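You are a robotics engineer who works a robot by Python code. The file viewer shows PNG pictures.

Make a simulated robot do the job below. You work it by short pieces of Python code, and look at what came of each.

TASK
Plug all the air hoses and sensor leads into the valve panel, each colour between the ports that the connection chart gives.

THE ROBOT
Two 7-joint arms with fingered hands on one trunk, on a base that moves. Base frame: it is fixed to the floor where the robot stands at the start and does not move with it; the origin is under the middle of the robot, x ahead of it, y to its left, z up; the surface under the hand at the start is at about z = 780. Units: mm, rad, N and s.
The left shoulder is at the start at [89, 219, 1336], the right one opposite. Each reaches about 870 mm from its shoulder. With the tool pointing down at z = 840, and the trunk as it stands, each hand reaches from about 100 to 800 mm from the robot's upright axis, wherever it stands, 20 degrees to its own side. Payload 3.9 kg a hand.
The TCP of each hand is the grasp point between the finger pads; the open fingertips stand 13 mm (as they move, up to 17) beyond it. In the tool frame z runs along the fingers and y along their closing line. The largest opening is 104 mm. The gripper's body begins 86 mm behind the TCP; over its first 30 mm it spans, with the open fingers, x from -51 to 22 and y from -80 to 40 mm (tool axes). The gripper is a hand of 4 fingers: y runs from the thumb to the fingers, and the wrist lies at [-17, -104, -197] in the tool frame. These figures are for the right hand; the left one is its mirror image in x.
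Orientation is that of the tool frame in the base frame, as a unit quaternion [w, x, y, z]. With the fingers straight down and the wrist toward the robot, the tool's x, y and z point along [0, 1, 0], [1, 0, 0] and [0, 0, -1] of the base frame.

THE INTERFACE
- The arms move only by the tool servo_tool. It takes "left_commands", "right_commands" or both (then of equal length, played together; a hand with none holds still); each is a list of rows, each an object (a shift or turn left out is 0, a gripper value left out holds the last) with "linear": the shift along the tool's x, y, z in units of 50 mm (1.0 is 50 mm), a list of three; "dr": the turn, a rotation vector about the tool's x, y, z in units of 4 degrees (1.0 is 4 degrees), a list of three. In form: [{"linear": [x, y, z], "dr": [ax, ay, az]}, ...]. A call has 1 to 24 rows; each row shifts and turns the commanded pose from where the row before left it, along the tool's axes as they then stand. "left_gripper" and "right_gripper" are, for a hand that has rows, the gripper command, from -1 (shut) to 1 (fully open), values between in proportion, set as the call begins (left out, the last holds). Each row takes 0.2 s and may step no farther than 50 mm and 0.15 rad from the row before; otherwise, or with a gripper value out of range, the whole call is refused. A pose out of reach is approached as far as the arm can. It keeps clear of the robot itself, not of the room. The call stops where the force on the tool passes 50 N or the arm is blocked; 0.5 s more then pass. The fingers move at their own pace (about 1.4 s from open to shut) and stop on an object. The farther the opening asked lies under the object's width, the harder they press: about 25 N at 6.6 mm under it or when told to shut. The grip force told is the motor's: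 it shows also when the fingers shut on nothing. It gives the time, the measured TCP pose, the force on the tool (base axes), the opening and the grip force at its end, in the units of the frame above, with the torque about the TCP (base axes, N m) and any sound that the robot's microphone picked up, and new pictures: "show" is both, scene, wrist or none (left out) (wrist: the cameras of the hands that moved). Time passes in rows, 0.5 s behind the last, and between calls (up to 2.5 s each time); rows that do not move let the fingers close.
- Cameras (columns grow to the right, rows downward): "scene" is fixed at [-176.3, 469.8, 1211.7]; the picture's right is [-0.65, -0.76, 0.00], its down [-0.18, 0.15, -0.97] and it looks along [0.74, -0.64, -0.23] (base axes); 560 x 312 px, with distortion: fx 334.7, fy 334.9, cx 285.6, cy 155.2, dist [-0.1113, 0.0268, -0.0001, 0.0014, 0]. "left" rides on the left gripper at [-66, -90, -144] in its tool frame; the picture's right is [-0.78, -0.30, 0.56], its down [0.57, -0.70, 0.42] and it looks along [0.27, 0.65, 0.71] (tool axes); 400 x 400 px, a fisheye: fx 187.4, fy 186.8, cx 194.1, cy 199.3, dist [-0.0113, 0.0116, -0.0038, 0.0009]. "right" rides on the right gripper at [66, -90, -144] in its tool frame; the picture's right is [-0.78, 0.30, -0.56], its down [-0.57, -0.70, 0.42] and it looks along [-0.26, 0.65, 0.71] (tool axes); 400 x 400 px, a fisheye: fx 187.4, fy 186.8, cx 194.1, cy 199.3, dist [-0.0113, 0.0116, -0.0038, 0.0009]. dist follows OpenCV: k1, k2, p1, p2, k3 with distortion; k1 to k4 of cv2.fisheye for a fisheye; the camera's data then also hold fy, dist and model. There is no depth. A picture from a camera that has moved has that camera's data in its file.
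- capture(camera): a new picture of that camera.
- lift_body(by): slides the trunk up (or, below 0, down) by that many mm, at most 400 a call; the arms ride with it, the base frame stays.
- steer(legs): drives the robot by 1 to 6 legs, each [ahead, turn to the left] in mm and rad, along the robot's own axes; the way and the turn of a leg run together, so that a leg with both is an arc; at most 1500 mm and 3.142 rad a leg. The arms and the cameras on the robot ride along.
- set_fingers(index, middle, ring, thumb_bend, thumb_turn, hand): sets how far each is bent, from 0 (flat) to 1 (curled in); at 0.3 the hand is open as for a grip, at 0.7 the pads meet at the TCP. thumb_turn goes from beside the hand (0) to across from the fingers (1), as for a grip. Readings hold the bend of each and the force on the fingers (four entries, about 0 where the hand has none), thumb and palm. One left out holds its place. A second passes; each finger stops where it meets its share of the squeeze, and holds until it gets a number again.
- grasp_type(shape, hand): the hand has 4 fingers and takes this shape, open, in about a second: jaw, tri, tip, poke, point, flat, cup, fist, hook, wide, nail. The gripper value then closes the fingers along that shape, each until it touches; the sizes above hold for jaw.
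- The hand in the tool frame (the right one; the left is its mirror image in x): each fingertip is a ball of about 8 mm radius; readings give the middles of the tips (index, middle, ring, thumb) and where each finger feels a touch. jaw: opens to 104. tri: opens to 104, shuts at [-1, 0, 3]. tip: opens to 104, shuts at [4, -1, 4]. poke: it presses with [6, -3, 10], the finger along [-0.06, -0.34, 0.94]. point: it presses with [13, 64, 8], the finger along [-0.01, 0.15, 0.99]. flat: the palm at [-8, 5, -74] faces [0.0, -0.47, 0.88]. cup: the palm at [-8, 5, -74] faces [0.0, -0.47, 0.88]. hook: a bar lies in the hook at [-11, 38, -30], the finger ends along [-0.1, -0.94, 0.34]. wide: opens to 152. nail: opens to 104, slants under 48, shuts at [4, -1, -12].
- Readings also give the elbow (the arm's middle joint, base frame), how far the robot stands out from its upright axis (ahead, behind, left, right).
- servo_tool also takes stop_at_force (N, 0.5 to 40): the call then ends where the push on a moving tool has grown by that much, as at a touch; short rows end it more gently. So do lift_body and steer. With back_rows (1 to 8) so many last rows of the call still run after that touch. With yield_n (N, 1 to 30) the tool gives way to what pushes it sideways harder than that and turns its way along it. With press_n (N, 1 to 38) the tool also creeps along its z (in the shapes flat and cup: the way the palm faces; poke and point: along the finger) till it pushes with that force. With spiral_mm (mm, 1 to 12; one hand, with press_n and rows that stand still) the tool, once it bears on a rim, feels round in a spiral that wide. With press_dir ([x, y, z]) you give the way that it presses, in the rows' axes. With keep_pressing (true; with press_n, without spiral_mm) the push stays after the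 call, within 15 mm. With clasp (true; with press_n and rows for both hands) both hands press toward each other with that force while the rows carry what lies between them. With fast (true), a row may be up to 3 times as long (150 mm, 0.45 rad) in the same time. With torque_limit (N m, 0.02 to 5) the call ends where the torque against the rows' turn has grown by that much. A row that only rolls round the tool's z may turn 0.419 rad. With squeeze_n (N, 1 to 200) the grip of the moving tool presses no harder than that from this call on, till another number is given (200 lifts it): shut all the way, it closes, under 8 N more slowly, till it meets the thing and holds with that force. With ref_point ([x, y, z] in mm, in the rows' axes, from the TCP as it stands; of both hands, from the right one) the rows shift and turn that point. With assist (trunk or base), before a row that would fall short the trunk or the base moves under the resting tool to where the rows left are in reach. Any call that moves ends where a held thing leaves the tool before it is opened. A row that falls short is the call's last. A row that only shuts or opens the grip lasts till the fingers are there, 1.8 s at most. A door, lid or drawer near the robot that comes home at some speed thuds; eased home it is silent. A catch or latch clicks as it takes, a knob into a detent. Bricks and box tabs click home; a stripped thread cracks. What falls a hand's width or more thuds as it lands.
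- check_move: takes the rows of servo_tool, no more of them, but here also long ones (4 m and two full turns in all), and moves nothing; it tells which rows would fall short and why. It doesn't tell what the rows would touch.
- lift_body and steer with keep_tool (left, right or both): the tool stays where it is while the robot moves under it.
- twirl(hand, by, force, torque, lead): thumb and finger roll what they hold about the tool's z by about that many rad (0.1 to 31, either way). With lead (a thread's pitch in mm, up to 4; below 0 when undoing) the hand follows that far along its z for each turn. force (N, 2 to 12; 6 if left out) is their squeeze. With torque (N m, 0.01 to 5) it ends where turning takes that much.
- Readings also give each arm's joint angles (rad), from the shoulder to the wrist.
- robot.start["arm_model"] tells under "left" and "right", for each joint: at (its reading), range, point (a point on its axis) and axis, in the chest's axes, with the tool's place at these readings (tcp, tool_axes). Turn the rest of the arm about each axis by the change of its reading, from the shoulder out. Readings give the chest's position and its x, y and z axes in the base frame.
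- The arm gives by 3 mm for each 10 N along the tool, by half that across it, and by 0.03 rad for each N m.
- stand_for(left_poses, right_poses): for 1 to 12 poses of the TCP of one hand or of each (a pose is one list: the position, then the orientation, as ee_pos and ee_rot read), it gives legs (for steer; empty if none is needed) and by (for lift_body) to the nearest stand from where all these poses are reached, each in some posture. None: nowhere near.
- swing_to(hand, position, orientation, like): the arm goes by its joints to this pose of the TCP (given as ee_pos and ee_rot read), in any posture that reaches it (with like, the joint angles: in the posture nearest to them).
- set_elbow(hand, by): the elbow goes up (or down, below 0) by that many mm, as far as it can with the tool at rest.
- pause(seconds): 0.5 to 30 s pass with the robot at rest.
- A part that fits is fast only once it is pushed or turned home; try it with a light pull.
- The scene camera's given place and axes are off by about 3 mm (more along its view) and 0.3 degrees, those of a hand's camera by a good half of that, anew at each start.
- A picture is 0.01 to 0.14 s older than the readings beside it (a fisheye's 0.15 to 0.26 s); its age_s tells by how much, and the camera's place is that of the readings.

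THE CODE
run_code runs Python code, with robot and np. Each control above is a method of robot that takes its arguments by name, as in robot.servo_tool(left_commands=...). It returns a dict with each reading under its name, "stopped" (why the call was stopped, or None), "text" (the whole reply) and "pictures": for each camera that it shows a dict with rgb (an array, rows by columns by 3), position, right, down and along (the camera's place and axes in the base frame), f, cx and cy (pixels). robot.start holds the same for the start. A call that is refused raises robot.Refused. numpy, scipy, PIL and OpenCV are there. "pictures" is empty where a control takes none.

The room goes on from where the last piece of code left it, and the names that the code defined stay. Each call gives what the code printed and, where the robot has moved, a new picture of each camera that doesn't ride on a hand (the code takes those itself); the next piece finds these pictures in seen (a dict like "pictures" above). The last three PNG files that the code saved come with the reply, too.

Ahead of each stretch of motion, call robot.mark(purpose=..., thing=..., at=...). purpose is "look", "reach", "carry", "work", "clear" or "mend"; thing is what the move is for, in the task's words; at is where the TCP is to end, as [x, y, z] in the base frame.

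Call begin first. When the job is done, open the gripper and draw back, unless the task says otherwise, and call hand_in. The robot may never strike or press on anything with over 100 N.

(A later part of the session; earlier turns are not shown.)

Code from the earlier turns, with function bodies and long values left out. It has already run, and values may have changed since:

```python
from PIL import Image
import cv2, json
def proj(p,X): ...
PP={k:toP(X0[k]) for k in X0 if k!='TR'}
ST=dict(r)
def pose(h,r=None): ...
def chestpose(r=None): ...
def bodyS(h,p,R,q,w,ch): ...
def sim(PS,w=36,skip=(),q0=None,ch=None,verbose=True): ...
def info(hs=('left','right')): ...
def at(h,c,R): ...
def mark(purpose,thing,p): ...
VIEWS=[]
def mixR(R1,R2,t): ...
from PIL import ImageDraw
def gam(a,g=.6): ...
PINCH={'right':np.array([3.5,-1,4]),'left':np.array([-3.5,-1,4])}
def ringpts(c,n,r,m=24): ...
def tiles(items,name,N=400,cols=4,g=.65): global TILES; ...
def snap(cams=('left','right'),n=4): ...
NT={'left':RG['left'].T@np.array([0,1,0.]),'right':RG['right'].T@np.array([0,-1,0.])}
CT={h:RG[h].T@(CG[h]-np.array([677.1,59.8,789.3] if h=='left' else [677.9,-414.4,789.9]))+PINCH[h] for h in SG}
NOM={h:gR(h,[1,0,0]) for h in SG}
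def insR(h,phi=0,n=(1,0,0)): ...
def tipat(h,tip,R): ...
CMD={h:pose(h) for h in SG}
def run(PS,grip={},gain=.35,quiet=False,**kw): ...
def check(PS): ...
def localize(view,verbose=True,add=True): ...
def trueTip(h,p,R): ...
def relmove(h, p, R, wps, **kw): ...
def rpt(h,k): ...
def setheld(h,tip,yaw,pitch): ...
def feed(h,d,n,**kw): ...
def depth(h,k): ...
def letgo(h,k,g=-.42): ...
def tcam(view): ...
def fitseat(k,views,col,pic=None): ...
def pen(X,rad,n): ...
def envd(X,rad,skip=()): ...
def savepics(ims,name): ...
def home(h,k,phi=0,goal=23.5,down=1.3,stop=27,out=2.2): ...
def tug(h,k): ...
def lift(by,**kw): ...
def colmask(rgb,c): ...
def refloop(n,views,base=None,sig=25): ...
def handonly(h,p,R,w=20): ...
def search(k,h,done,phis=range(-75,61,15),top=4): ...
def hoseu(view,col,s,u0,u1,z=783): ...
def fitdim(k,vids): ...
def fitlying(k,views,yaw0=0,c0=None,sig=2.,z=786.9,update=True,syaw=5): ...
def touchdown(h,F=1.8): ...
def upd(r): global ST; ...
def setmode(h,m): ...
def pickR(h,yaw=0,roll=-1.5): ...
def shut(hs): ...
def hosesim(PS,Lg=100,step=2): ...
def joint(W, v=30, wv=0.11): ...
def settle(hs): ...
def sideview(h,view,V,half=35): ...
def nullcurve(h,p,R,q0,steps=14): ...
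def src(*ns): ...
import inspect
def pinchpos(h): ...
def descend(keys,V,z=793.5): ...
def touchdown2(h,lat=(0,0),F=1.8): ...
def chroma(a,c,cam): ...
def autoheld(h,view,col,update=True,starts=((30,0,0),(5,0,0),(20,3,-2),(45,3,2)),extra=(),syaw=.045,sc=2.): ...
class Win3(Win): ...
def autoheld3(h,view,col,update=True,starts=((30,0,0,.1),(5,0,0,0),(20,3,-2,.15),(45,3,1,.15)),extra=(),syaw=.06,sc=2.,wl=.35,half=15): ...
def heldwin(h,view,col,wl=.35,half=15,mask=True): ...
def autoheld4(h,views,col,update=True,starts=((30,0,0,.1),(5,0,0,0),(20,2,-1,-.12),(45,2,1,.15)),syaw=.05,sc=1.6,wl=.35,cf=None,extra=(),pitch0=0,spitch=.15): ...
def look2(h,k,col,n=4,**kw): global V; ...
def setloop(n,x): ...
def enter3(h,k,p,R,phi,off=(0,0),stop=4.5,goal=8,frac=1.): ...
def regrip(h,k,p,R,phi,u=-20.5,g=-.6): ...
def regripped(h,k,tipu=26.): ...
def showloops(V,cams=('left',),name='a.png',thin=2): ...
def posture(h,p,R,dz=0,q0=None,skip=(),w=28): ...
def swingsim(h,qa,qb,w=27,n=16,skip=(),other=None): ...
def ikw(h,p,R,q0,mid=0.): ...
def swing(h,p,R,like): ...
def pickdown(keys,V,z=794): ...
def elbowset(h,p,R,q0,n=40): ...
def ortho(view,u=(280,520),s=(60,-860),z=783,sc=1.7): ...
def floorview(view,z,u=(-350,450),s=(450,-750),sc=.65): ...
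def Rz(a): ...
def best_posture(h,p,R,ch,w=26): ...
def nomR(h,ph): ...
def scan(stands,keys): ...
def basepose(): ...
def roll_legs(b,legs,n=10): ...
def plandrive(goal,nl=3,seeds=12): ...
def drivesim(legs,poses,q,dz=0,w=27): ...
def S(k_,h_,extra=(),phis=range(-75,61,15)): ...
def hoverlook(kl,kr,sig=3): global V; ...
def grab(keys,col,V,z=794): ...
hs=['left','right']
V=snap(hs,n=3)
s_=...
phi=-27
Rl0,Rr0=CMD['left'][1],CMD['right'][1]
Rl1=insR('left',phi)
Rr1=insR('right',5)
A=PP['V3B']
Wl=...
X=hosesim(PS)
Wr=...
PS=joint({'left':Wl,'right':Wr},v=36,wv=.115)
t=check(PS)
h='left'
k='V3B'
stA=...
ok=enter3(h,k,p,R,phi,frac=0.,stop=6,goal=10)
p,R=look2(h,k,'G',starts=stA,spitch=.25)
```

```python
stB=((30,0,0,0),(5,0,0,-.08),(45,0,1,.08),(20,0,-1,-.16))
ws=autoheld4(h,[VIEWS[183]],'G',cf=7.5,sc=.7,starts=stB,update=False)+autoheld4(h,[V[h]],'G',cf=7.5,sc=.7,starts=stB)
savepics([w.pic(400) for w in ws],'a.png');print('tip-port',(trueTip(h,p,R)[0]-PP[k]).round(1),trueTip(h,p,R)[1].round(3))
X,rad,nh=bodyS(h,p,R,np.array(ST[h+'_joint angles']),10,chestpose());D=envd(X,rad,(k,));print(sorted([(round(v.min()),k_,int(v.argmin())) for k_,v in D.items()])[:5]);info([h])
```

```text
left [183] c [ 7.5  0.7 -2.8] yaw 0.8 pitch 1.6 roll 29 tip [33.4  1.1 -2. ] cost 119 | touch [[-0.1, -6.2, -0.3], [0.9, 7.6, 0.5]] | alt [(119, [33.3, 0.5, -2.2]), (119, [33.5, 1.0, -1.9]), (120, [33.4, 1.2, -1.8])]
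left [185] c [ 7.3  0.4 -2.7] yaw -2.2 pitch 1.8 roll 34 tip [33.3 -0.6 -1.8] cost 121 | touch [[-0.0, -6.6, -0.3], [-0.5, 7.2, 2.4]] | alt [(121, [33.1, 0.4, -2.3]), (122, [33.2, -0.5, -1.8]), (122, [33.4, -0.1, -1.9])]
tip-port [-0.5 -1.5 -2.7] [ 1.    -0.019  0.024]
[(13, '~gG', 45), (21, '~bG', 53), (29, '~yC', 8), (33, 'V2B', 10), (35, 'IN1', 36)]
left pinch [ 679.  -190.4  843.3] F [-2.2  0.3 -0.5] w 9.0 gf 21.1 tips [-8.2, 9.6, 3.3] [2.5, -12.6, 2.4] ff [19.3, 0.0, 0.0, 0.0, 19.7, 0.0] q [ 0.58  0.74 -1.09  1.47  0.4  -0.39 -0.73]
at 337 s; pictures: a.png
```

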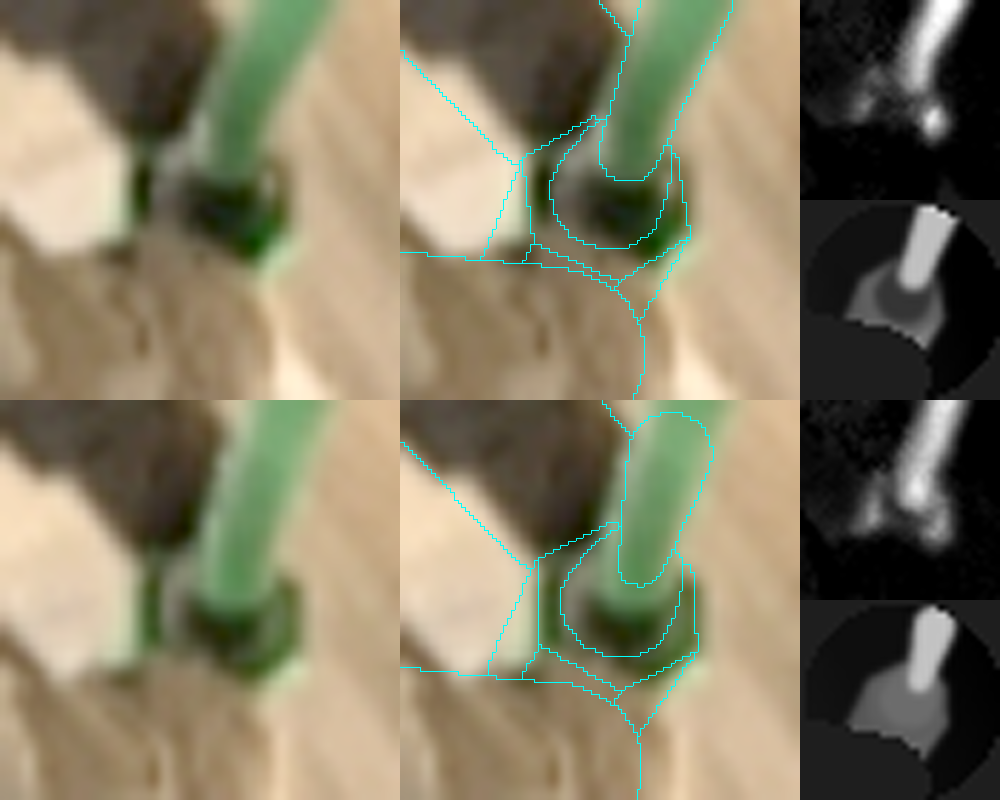

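```python
def stretch(h,view,col,pitches=(-8,-3,2),N=480,half=15):
    w=heldwin(h,view,col,half=half);a=cv2.resize(w.rgb.astype(np.float32),(N,N),interpolation=cv2.INTER_CUBIC)
    l=a.mean(-1,keepdims=True);b=np.clip(255*((l/ l.max())**.6)*(1+4*((a+8)/(l+8)/np.array([1.12,1.0,.88])-1))*.75,0,255).astype(np.uint8)
    Q=NOM[h];c=Q@(CT[h]-PINCH[h]);n=Q@NT[h];rear=c-11.7*n;im=Image.fromarray(b);d=ImageDraw.Draw(im)
    for pi,colr in zip(pitches,[(255,0,0),(0,0,255),(255,0,255),(0,0,0)]):
        nn=np.array([1,n[1]/n[0],np.tan(np.radians(pi))]);nn/=np.linalg.norm(nn);up=np.cross(nn,[0,1,0]);up/=np.linalg.norm(up)
        vd=rear-w.o;vd/=np.linalg.norm(vd);sd=np.cross(nn,vd);sd/=np.linalg.norm(sd);sd*=np.sign(sd[2])
        X=rear+np.outer(np.linspace(0,23.4,9),nn)+7.4*sd;uv=(proj(w.cam,X)-[w.u0,w.v0]+.5)*N/w.n
        for x,y in uv: d.ellipse([x-1.5,y-1.5,x+1.5,y+1.5],fill=colr)
    return np.hstack([b,np.array(im)])
v=snap((h,),n=12)[h];savepics([stretch(h,v,'G'),stretch(h,VIEWS[183],'G')],'a.png')
```

```text
at 337 s; pictures: a.png
```

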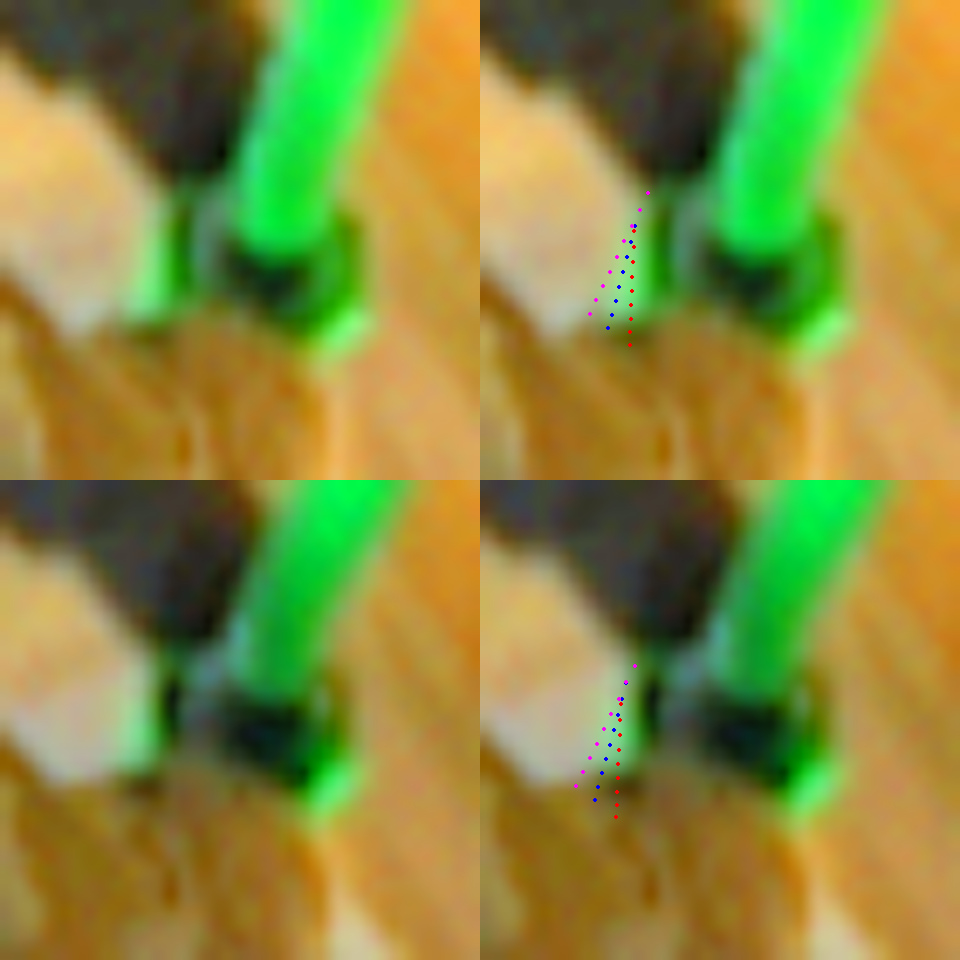

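```python
setheld(h,[33.3,0,-4.6],-1,-2.3)
def reaim(h,k,p,R,back=3.5,off=(0,0)):
    d=trueTip(h,p,R)[0]-PP[k];pc,Rc=CMD[h];lat=np.array([0,off[0]-d[1],off[1]-d[2]]);print('from',d.round(1))
    run({h:[(pc+[-back,0,0]+lat*.15,Rc),(pc+[-back-.5,0,0]+lat*.7,Rc),(pc+[-back,0,0]+lat,Rc)]},gain=0,quiet=True)
    v=snap((h,),n=3)[h];p,R=localize(v);rpt(h,k);print('now',(trueTip(h,p,R)[0]-PP[k]).round(1));return v,p,R
v,p,R=reaim(h,k,p,R);savepics([stretch(h,v,'G')],'a.png')
```

```text
from [-0.6  0.3 -4.9]
loc v188 [ 0.02 -1.45 -0.54 -0.08  0.02 -0.04] {'FO': [1.3, 0.5], 'V1A': [1.6, 0.6], 'V1B': [1.7, 1.0]} rms 0.3
left tip-port (reading) [-2.1  1.7  0.7] n [ 0.999  0.033 -0.032] F [-0.1  0.2  0.1] T [ 0.03 -0.01 -0.01] gf 11.5 ff [11.2, 0.0, 0.0, 0.1, 11.2, 0.1] touch [[-5.4, 5.5, 3.9], None, None, [-2.7, -7.6, 3.6]]
now [-2.1  0.2  0.1]
at 338 s; pictures: scene, a.png
```

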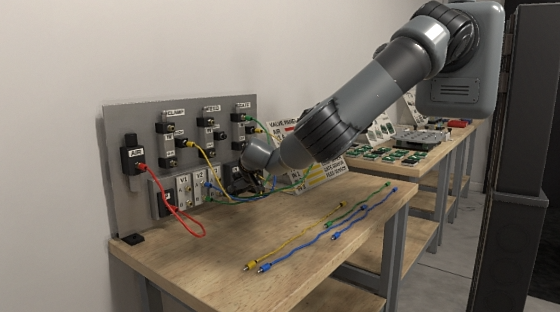

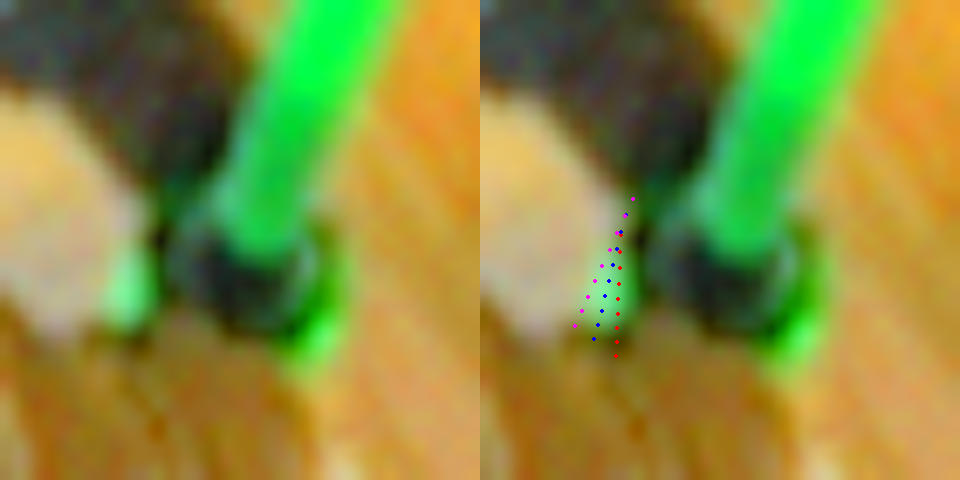

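```python
r=feed(h,[11,.1,-.4],5,stop_at_force=6);rpt(h,k)
if depth(h,k)>4:
    ok=home(h,k,phi,down=.8,out=1.5);print('snap',ok)
    if ok: print('held',tug(h,k))
```

```text
>> stopped in row 5 (left hand): the force on the tool changed by as much as was asked; the commanded pose now lies on the row's line, as far along as the tool got
left tip-port (reading) [5.4 1.8 0.2] n [ 0.999  0.035 -0.03 ] F [-0.7  2.6  0.8] T [-0.01  0.    0.06] gf 25.1 ff [23.6, 0.0, 0.1, 0.0, 24.8, 0.0] touch [[-6.0, 6.5, 4.6], None, None, [-0.6, -6.6, 1.9]]
>> heard: snap
left tip-port (reading) [13.8  2.3 -1.1] n [ 0.999  0.033 -0.04 ] F [-18.   -0.4   1.3] T [-0.03  0.08  0.06] gf 25.2 ff [25.7, 0.0, 0.1, 0.1, 25.6, 0.0] touch [[-6.1, 6.1, 3.9], None, None, [-1.5, -8.4, 1.8]]
snap True
left tip-port (reading) [11.1  2.7 -0.1] n [ 0.999  0.033 -0.031] F [ 4.5  0.8 -1.6] T [-0.03 -0.05  0.03] gf 24.8 ff [22.0, 0.0, 0.1, 0.0, 21.8, 0.1] touch [[-6.2, 5.7, 4.5], None, None, [0.9, -6.1, 2.2]]
held True
at 343 s; pictures: scene
```

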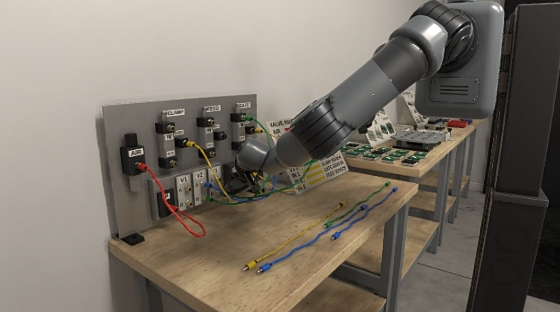

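```python
mark('clear','green air hose plug at V3 B',pose(h)[0])
letgo(h,k,g=-.5)
V=snap(('left','right','scene'),n=4);localize(V['left']);localize(V['right'])
ims=fitseat(k,[V['left']],'G');ws=autoheld4('right',[V['right']],'G',sc=3,cf=3.5,spitch=.25,starts=stA);savepics(ims+[ws[0].pic(300)],'a.png')
ctm,ntm=CT['right'].copy(),NT['right'].copy()
Rl0,Rr0=CMD['left'][1],CMD['right'][1];g=pinchpos('left');A=PP['CI']
for ph in (0,15,30): print(ph,posture('right',*tipat('right',A+[24,0,0],insR('right',ph)),q0=ST['right_joint angles'],skip=('CI',),w=12)[1])
```

```text
open 27.0
loc v189 [ 0.4  -0.68 -0.3  -0.23 -0.03 -0.05] {'FO': [0.0, 0.4], 'V1A': [0.3, 0.8], 'V1B': [2.3, 0.7]} rms 1.2
loc v190 [0. 0. 0. 0. 0. 0.] {} rms 0.0
V3B front face past port face 4.0 +-0.8 yaw -0.8 pitch -1.7 roll 5 [-0.7  0.2] cost 232
right [190] c [ 6.5 -1.1 -2.2] yaw 1.2 pitch 1.4 roll 33 tip [32.5 -0.6 -1.5] cost 124 | touch [[-0.3, 6.8, -0.3], [-0.7, -7.9, 0.9]] | alt [(124, [31.9, -0.6, -1.8]), (126, [33.4, -1.1, -1.7]), (127, [32.6, -0.4, -0.8]), (198, [23.9, -1.1, -9.2])]
0 e0 m0.00 [1.7, -0.4, -2.4, 0.3, 1.4, -0.3, 0.5] [(12, 'Ccyl', 0), (42, 'Csens', 10), (44, 'CS', 10)]
15 e0 m0.25 [1.5, -0.1, -1.7, 0.5, -0.0, -0.3, 1.2] [(12, 'Ccyl', 0), (40, 'Csens', 10), (42, 'CS', 10)]
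30 e0 m0.29 [1.4, -0.1, -1.6, 0.5, -0.9, -0.3, 2.1] [(12, 'Ccyl', 0), (39, 'CS', 12), (39, 'Csens', 10)]
at 344 s; pictures: scene, a.png
```

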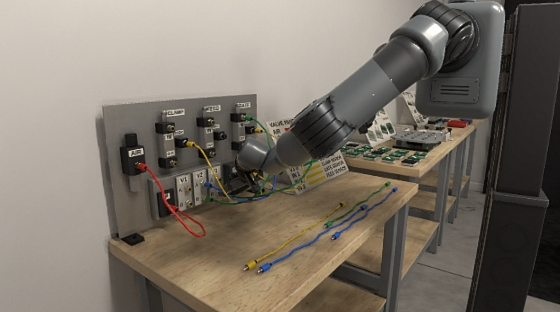

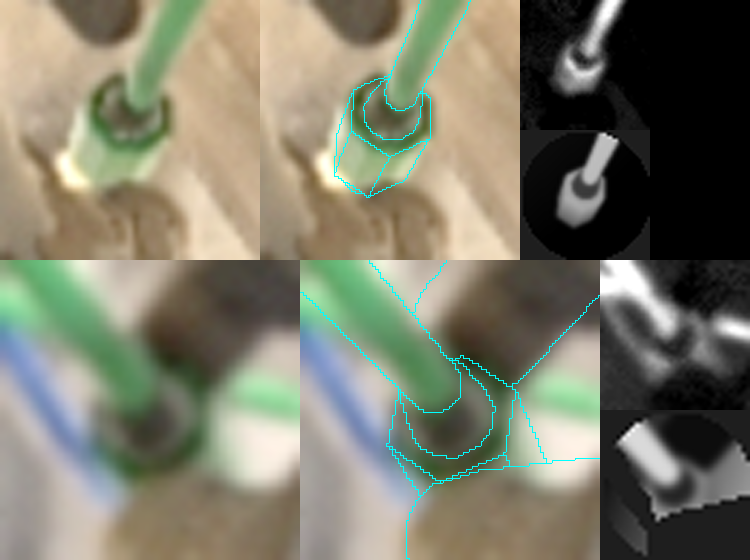

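```python
setheld('right',[32,-.5,-0.3],1,4);phi=22;Rr1=insR('right',phi);Rl1=insR('left',-5)
Wl=[at('left',g+[-20,-6,20],Rl0),at('left',[605,-175,945],Rl0),at('left',[535,-90,1000],mixR(Rl0,Rl1,.4)),at('left',[490,60,985],Rl1),at('left',[490,150,975],Rl1),at('left',[492,160,975],Rl1)]
Wr=[at('right',[520,-358,1017],Rr0),at('right',[522,-356,1020],Rr0),at('right',[545,-330,1050],mixR(Rr0,Rr1,.2)),at('right',[575,-190,1085],mixR(Rr0,Rr1,.7)),at('right',[630,-45,1082],Rr1),tipat('right',A+[-9,0,0],Rr1)]
PS=joint({'left':Wl,'right':Wr},v=36,wv=.115);q=sim(PS,w=27,skip=('CI',));t=check(PS)
PSx={'right':PS['right'][1::2]+[PS['right'][-1],tipat('right',A+[8,0,0],Rr1),tipat('right',A+[26,0,0],Rr1)]};PSx['left']=PS['left'][1::2]+[PS['left'][-1]]*3;check(PSx)
ANCH={'left':'V3B'};X=hosesim({'right':PS['right']});ANCH={}
```

```text
left n 19 ikerr 0 margin (np.float64(0.29), 7, 4) q [ 0.31  1.62 -1.12  1.32  0.27  0.96 -0.09] [('V3B', (9.5, 0, 0)), ('~gG', (16.8, 1, 9)), ('~bG', (23.7, 2, 9)), ('~yC', (30.4, 0, 6))]
right n 19 ikerr 0 margin (np.float64(0.26), 0, 4) q [ 1.43 -0.01 -1.63  0.8  -0.27 -0.42  1.44] [('CS', (35.9, 18, 10)), ('~yC', (41.2, 18, 10)), ('Ccyl', (43.6, 18, 0)), ('~gG', (51.5, 9, 10))]
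arm-arm (87, 1)
check: every row is in reach
check: every row is in reach
0:d297 low[552, -231, 825] 2:d297 low[551, -231, 826] 4:d296 low[569, -221, 827] 6:d292 low[568, -220, 831] 8:d284 low[585, -208, 833] 10:d272 low[583, -198, 836] 12:d265 low[603, -187, 836] 14:d268 low[603, -179, 837] 16:d282 low[605, -170, 839] 18:d285 low[607, -165, 841] 18:d285 low[607, -165, 841]
at 344 s; pictures: scene
```

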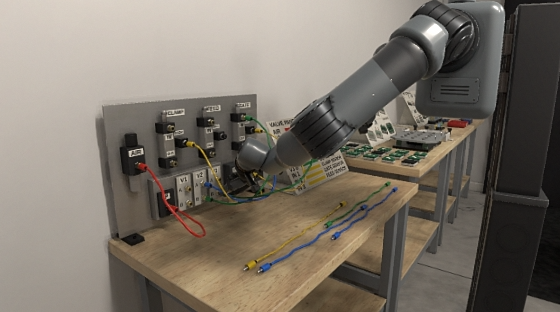

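```python
Wl=[at('left',g+[-20,-6,20],Rl0),at('left',[605,-175,945],Rl0),at('left',[535,-95,995],mixR(Rl0,Rl1,.4)),at('left',[485,5,970],Rl1),at('left',[480,45,958],Rl1),at('left',[480,48,957],Rl1)]
PS=joint({'left':Wl,'right':Wr},v=36,wv=.115);q=sim(PS,w=27,skip=('CI',));t=check(PS)
h='right';k='CI'
if 'every row' in t:
    mark('carry','green air hose, second plug to CLAMP IN',Wr[-1][0])
    r=run(PS);info()
    p,R=look2(h,k,'G',starts=((30,0,0,.1),(5,0,0,0),(20,1,-1,.2),(45,-1,1,.3)),spitch=.25,cf=5.5,sc=2)
    savepics([stretch(h,V[h],'G',pitches=(0,5,10,15))],'b.png')
```

```text
left n 18 ikerr 0 margin (np.float64(0.3), 6, 4) q [ 0.05  1.72 -0.91  1.79  0.45  0.63 -0.32] [('V3B', (9.7, 0, 0)), ('~gG', (16.7, 1, 9)), ('~bG', (24.0, 2, 9)), ('~yC', (30.3, 0, 6))]
right n 18 ikerr 0 margin (np.float64(0.26), 0, 4) q [ 1.43 -0.01 -1.63  0.8  -0.27 -0.42  1.44] [('CS', (35.9, 17, 10)), ('~yC', (41.2, 17, 10)), ('Ccyl', (43.6, 17, 0)), ('~gG', (51.8, 8, 10))]
arm-arm (87, 1)
check: every row is in reach
left end err [ 0.4  1.6 -0.3] [-0.2   0.07 -0.55]
right end err [-0.7 -1.2  2.8] [-0.14 -0.14 -0.35]
left pinch [480.4  49.6 956.7] F [ 0.7 -0.8  0.8] w 26.1 gf 0.0 tips [-9.5, 20.2, 4.7] [-0.5, -22.0, 3.2] ff [0.1, 0.0, 0.0, 0.0, 0.0, 0.1] q [ 0.1   1.72 -0.96  1.78  0.44  0.65 -0.32]
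right pinch [ 671.6  -27.4 1083.2] F [ 0.   0.  -0.8] w 6.9 gf 13.7 tips [7.9, 10.3, 4.3] [-3.4, -12.2, 2.8] ff [23.9, 0.0, 0.0, 0.1, 24.2, 0.0] q [ 1.43 -0.01 -1.62  0.82 -0.25 -0.44  1.4 ]
loc v193 [-0.32  0.06  0.68 -0.22  0.11 -0.03] {'CO': [0.2, -0.5], 'FI': [-0.1, -1.4], 'FO': [0.6, -0.5], 'V1A': [0.5, 0.2], 'V1B': [1.0, 0.7]} rms 0.4
right [193] c [ 4.5 -0.  -1.5] yaw 1.5 pitch 4.9 roll 18 tip [30.4  0.6  0.8] cost 75 | touch [[-0.3, 7.5, -0.1], [0.4, -7.5, 2.8]] | alt [(76, [30.2, 0.9, 0.1]), (76, [29.7, 1.2, 1.1]), (76, [30.4, 0.9, 0.9])]
tip-port [-11.6  -0.8   5. ] [ 1.    -0.005  0.019]
at 348 s; pictures: scene, a.png, b.png
```

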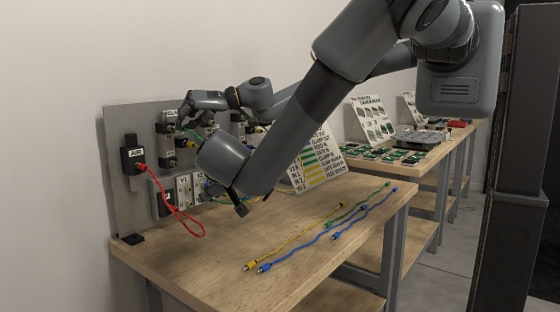

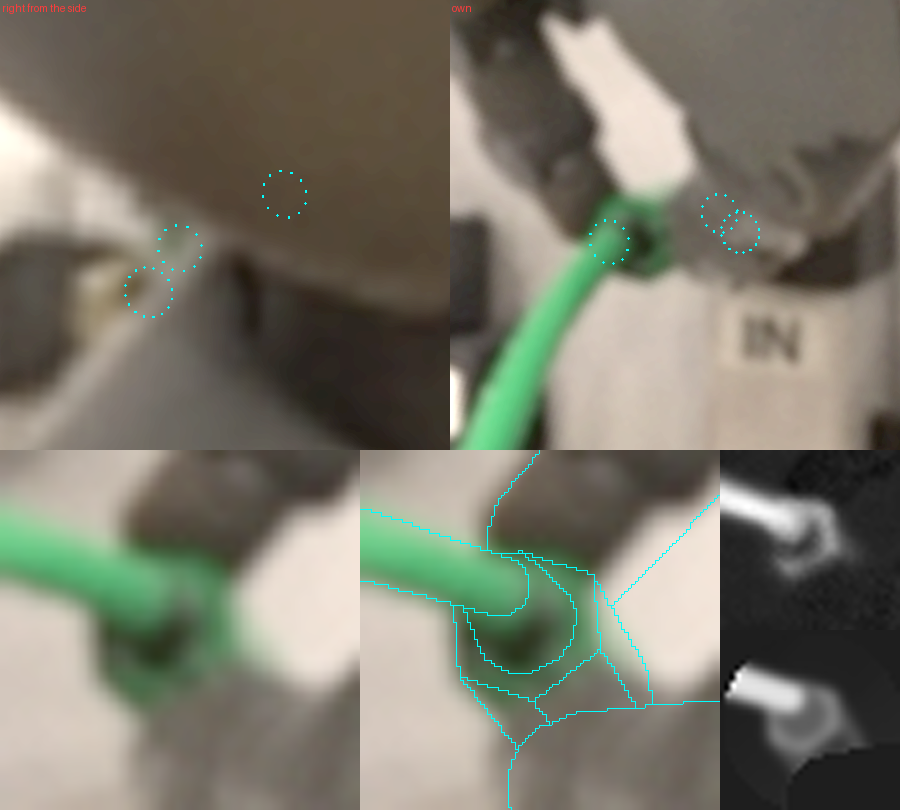

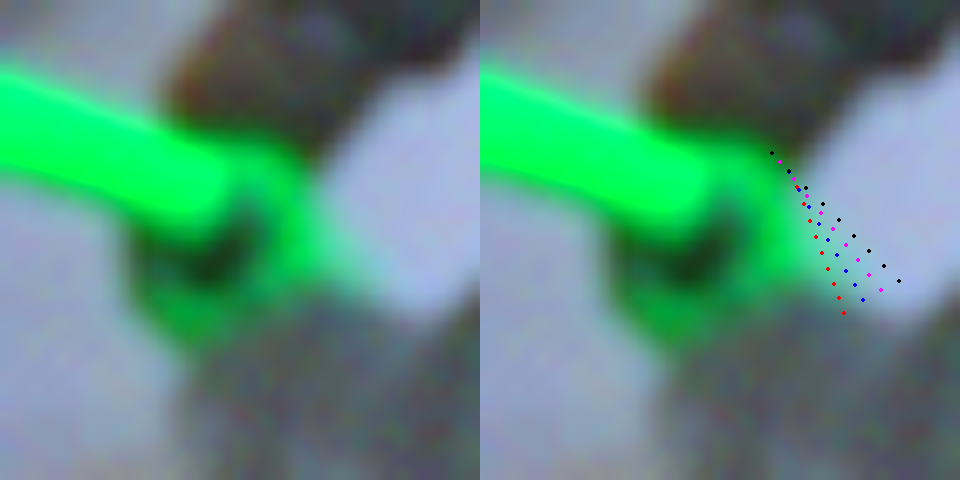

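```python
def closein(h,k,p,R,phi,u0=-4.5,frac=0.,keep=.3):
    R2=mixR(R,insR(h,phi),frac);a,b=tipat(h,PP[k]+[u0,0,0],R2);e=(pose(h)[0]-CMD[h][0])*(1-keep)
    PS=relmove(h,p,R,[(a+e,b)],v=8,wv=.06);run(PS,gain=0,quiet=True)
    v=snap((h,),n=3)[h];p,R=localize(v);print('before port',(trueTip(h,p,R)[0]-PP[k]).round(1),'err',(pose(h)[0]-CMD[h][0]).round(1));return v,p,R
def enter4(h,k,p,R,stop=6,goal=9.5,keep=.6):
    d=trueTip(h,p,R)[0]-PP[k];e=(pose(h)[0]-CMD[h][0])*(1-keep);pc,Rc=CMD[h];lat=np.array([0,-d[1]+e[1],-d[2]+e[2]]);n_=int(np.ceil((goal-d[0])/2.3))
    poses=[(pc+lat+[min(.8,max(-3.2-d[0],0)),0,0],Rc)] if np.linalg.norm(lat)>.7 else []
    poses+=[(pc+lat+[(goal-d[0])*(i+1)/n_,0,0],Rc) for i in range(n_)]
    r=run({h:poses},gain=0,quiet=True,stop_at_force=stop);rpt(h,k);return depth(h,k)>4
setheld(h,[31,.5,.9],1.3,5.2)
mark('work','green air hose plug into CLAMP IN',tipat(h,PP[k]+[13,0,0],R)[0])
v,p,R=closein(h,k,p,R,phi);ok=enter4(h,k,p,R);print('in',ok)
if ok:
    ok=home(h,k,phi,down=.8,out=1.5);print('snap',ok)
    if ok: print('held',tug(h,k))
```

```text
loc v194 [ 0.44  0.96  0.93 -0.09  0.01  0.04] {'CO': [-0.4, -1.5], 'FI': [-1.4, -1.4], 'FO': [-1.1, -1.4], 'V1A': [-0.7, -1.3], 'V1B': [-0.4, -1.3]} rms 0.4
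before port [-5.6  1.6 -0.4] err [-2.   0.3 -0.2]
>> stopped in row 7 (right hand): the force on the tool changed by as much as was asked; the commanded pose now lies on the row's line, as far along as the tool got
right tip-port (reading) [ 2.1  0.8 -1.2] n [ 1.    -0.004  0.024] F [-0.5 -0.3  0.6] T [-0.04 -0.03  0.  ] gf 23.7 ff [22.0, 0.0, 0.0, 0.0, 22.7, 0.0] touch [[5.7, 5.4, 3.8], None, None, [0.0, -8.2, 3.5]]
in False
at 352 s; pictures: scene
```

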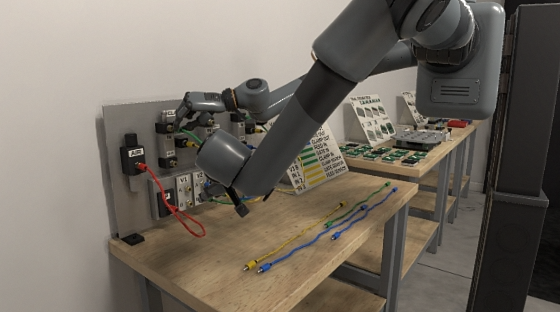

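```python
p,R=look2(h,k,'G',starts=((30,0,0,.1),(5,0,0,0),(20,1,-1,.2)),spitch=.25,cf=5.5,sc=2)
savepics([stretch(h,V[h],'G',pitches=(0,5,10,15))],'b.png');info([h])
```

```text
loc v196 [ 0.66  0.24  0.91 -0.14  0.01  0.  ] {'CO': [0.6, -2.0], 'FI': [-0.8, -1.5], 'FO': [-0.3, -1.5], 'V1A': [0.4, -1.5], 'V1B': [0.7, -1.5]} rms 0.5
right [196] c [ 3.7 -1.3 -2.8] yaw -1.1 pitch 17.1 roll 37 tip [28.6 -1.8  4.9] cost 108 | touch [[-0.1, 6.6, -0.1], [1.3, -7.9, 1.6]] | alt [(111, [28.8, -1.8, 4.5]), (111, [28.6, -1.7, 3.9])]
tip-port [ 0.5 -2.6  2.6] [ 0.973 -0.118  0.2  ]
right pinch [ 684.2  -25.7 1077.5] F [-0.5 -0.3  0.6] w 7.8 gf 23.7 tips [7.5, 8.6, 4.1] [-3.1, -12.6, 1.8] ff [22.0, 0.0, 0.0, 0.0, 22.7, 0.0] q [ 1.48 -0.03 -1.72  0.74 -0.28 -0.38  1.57]
at 355 s; pictures: a.png, b.png
```

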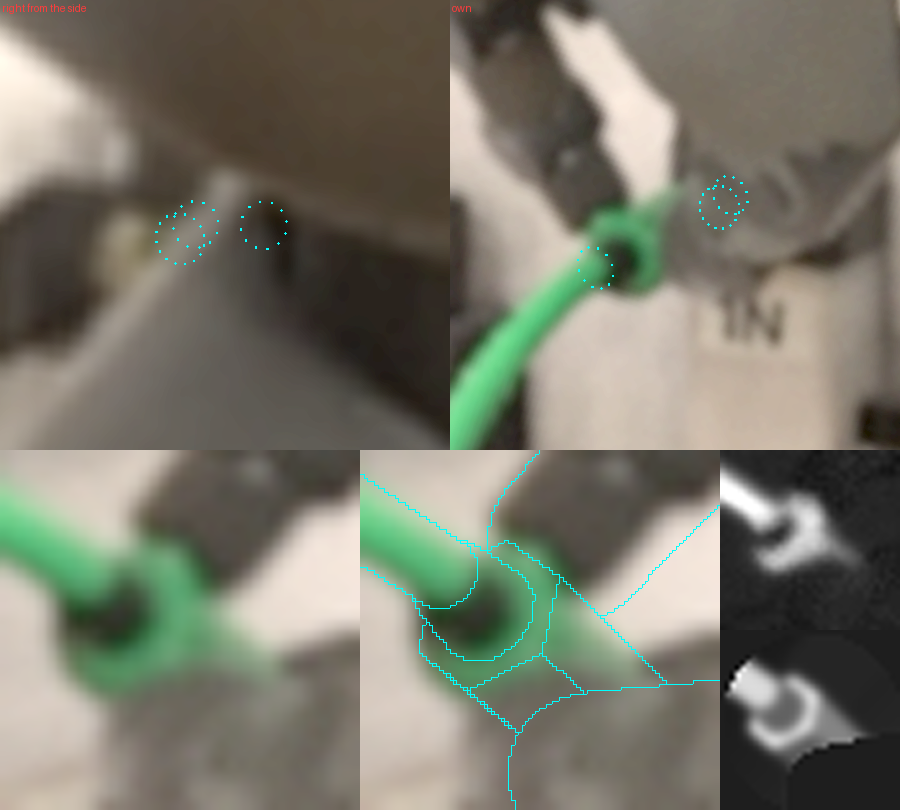

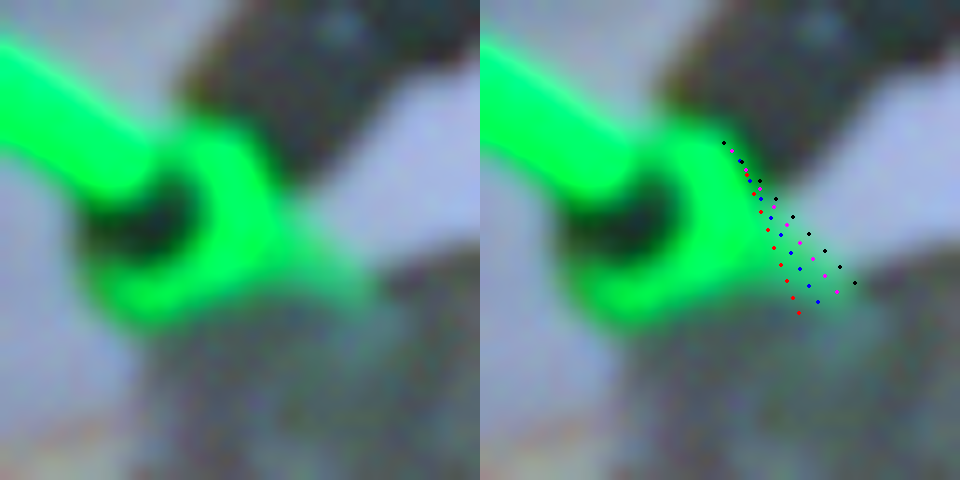

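```python
setheld(h,[29.3,-1.2,5.1],0,17.5);phi=25
R2=mixR(R,insR(h,phi),.55)
PS=relmove(h,p,R,[(p+[-4,0,0],R),tipat(h,PP[k]+[-4.5,0,0],R2)],v=6,wv=.05)
PSx={h:PS[h]+[(PS[h][-1][0]+[29,0,0],PS[h][-1][1])]};sim(PSx,w=12,skip=(k,'Ccyl'));t=check(PSx)
if 'every row' in t:
    mark('mend','green air hose plug at CLAMP IN: aim anew',PS[h][-1][0])
    run(PS,gain=0);p,R=look2(h,k,'G',starts=((30,0,0,.3),(5,0,0,.2),(50,1,-1,.35)),spitch=.25,pitch0=.25,cf=5,sc=2)
    savepics([stretch(h,V[h],'G',pitches=(10,15,20,25))],'b.png');info([h])
```

```text
right n 6 ikerr 0 margin (np.float64(0.24), 5, 2) q [ 1.37 -0.16 -1.39  0.39 -0.53 -0.04  1.54] [('Csens', (37.2, 5, 10)), ('CS', (39.0, 0, 10)), ('plate', (40.6, 5, 36)), ('~yC', (45.0, 0, 10))]
arm-arm (136, 0)
check: every row is in reach
right end err [-0.8  0.7  1.7] [0.07 0.28 0.03]
loc v198 [ 0.96  1.05 -0.59 -0.04 -0.05  0.06] {'CO': [-0.3, -0.4], 'FI': [-1.7, 0.3], 'FO': [-1.6, -0.4], 'V1A': [-0.6, -0.7], 'V1B': [-0.2, -1.2]} rms 0.4
right [198] c [ 7.6 -0.4 -3.6] yaw 0.7 pitch 14.8 roll 7 tip [32.8 -0.1  3. ] cost 74 | touch [[-0.7, 7.0, -1.7], [-1.2, -6.3, -0.9]] | alt [(74, [32.5, 0.0, 2.6]), (75, [33.0, -0.1, 1.3])]
tip-port [-2.   3.7 -2. ] [ 0.998 -0.017  0.053]
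right pinch [ 677.4  -24.7 1079.7] F [-0.5  0.1  0.2] w 10.0 gf 10.8 tips [7.5, 11.0, 3.2] [0.5, -12.9, 1.2] ff [8.3, 0.0, 0.0, 0.0, 9.3, 0.0] q [ 1.46  0.   -1.66  0.74 -0.28 -0.24  1.6 ]
at 357 s; pictures: scene, a.png, b.png
```

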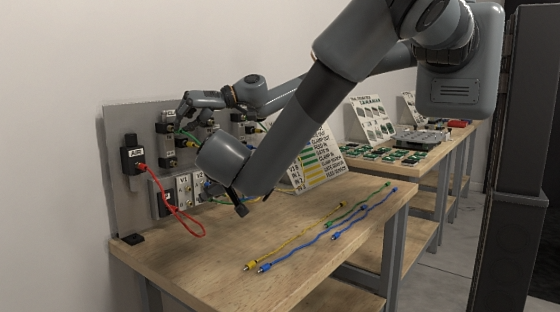

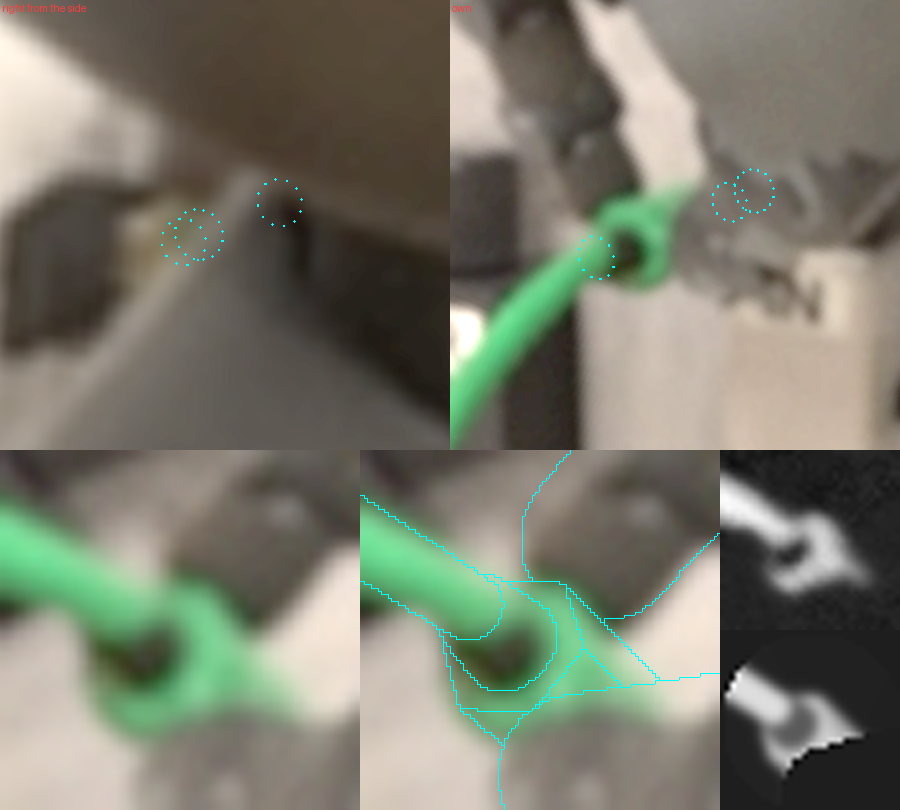

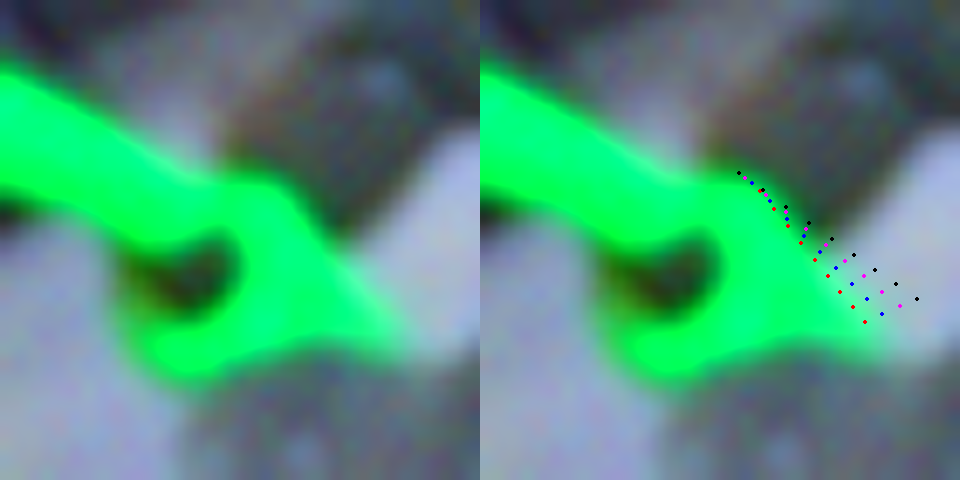

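```python
setheld(h,[31,-1.1,3.6],0,15.3);print((trueTip(h,p,R)[0]-PP[k]).round(1),(pose(h)[0]-CMD[h][0]).round(1))
mark('work','green air hose plug into CLAMP IN',tipat(h,PP[k]+[13,0,0],R)[0])
ok=enter4(h,k,p,R,stop=5,goal=8.5);print('in',ok)
p,R=look2(h,k,'G',starts=((30,0,0,.3),(5,0,0,.2),(50,1,-1,.35)),spitch=.25,pitch0=.25,cf=5,sc=1.5)
```

```text
[-3.7  2.4 -1.6] [-0.8  0.7  1.7]
>> stopped in row 7 (right hand): the force on the tool changed by as much as was asked; the commanded pose now lies on the row's line, as far along as the tool got
right tip-port (reading) [ 3.4 -2.4  1.3] n [ 0.998 -0.032  0.054] F [-3.5 -2.7 -1.6] T [-0.05  0.07 -0.06] gf 24.6 ff [18.7, 0.0, 0.0, 0.0, 20.2, 0.0] touch [[7.1, 3.6, 5.5], None, None, [1.7, -8.0, 3.9]]
in False
loc v200 [ 0.68  1.1   0.7  -0.09  0.    0.05] {'CO': [-0.3, -1.5], 'FI': [-1.7, -1.3], 'FO': [-1.2, -1.5], 'V1A': [-0.6, -1.3]} rms 0.4
right [200] c [ 6.3 -1.8 -4.9] yaw 5.6 pitch 5.5 roll 2 tip [32.1  0.8 -2.4] cost 82 | touch [[-0.1, 5.3, -2.6], [0.5, -7.3, 0.1]] | alt [(84, [32.4, 0.6, -1.0]), (170, [30.2, -2.2, -2.5])]
tip-port [ 4.   2.9 -2.9] [ 0.99   0.128 -0.062]
at 359 s; pictures: scene, a.png
```

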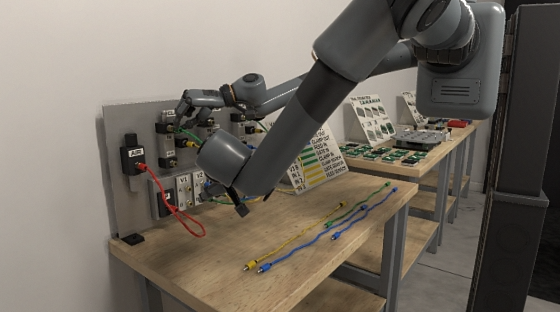

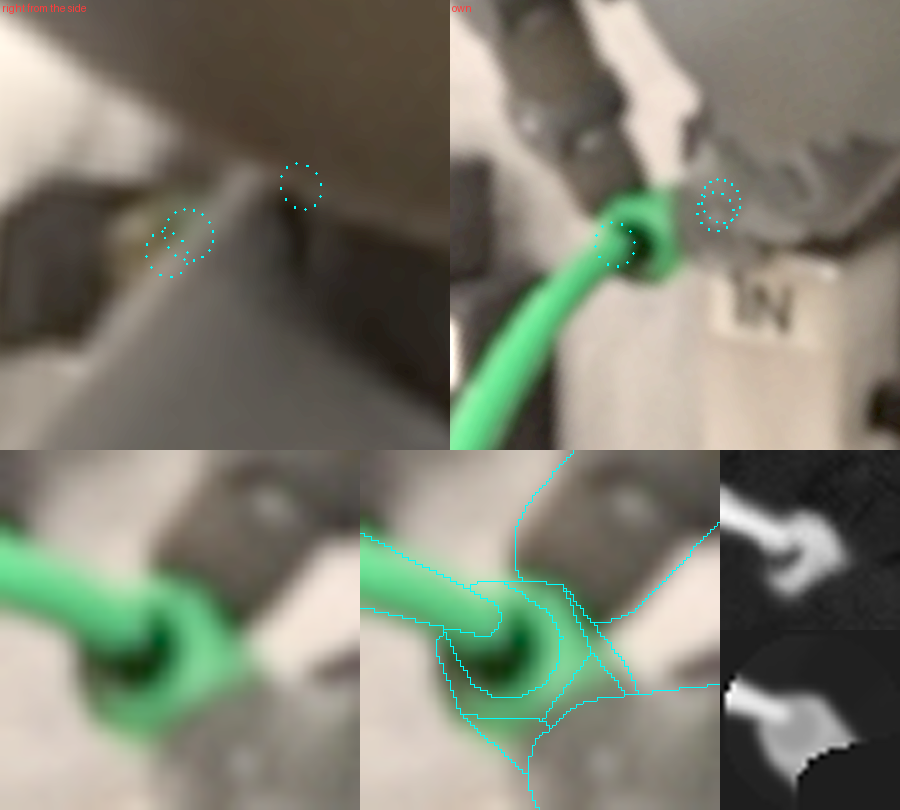

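```python
stC=((30,0,0,.2),(5,0,0,.1),(50,1,-1,.15),(15,-2,0,.05))
w1=autoheld4(h,[V[h]],'G',update=False,starts=stC,syaw=.12,cf=5,sc=2.5,spitch=.3,pitch0=.2);w2=autoheld4(h,[V[h]],'G',update=False,starts=stC,port=k,syaw=.12,cf=5,sc=2.5,spitch=.3,pitch0=.2)
savepics([w1[0].pic(380),w2[0].pic(380),stretch(h,V[h],'G',pitches=(0,5,10,15))],'a.png')
vs=snap(('scene',),n=8)['scene']
tiles([(tcam(x),PP[k]-[14,0,0],hf,[ringpts(PP[k],[1,0,0],7.5,20)],lab) for x,hf,lab in [(vs,45,'scene'),(VIEWS[0],45,'start'),(VIEWS[196],30,'rim'),(VIEWS[198],30,'free'),(V[h],30,'now'),(V['left'],40,'left')]],'b.png',N=450,cols=3)
```

```text
right [200] c [ 4.  -1.5 -5.5] yaw -0.5 pitch 3.6 roll 10 tip [30.  -1.7 -3.9] cost 162 | touch [[-0.1, 5.3, -2.6], [0.5, -7.3, 0.1]] | alt [(162, [29.6, -1.3, -4.2]), (169, [29.6, -1.9, -3.3]), (170, [30.0, -2.8, -1.7])]
right [200] c [ 1.  -1.4 -5. ] yaw 1.0 pitch 11.3 roll -3 tip [26.5 -1.   0.1] cost 148 | touch [[-0.1, 5.3, -2.6], [0.5, -7.3, 0.1]] | alt [(157, [27.2, -0.9, 0.2]), (163, [28.9, -0.9, 0.6]), (175, [30.3, -0.9, 0.9])]
at 359 s; pictures: a.png, b.png
```

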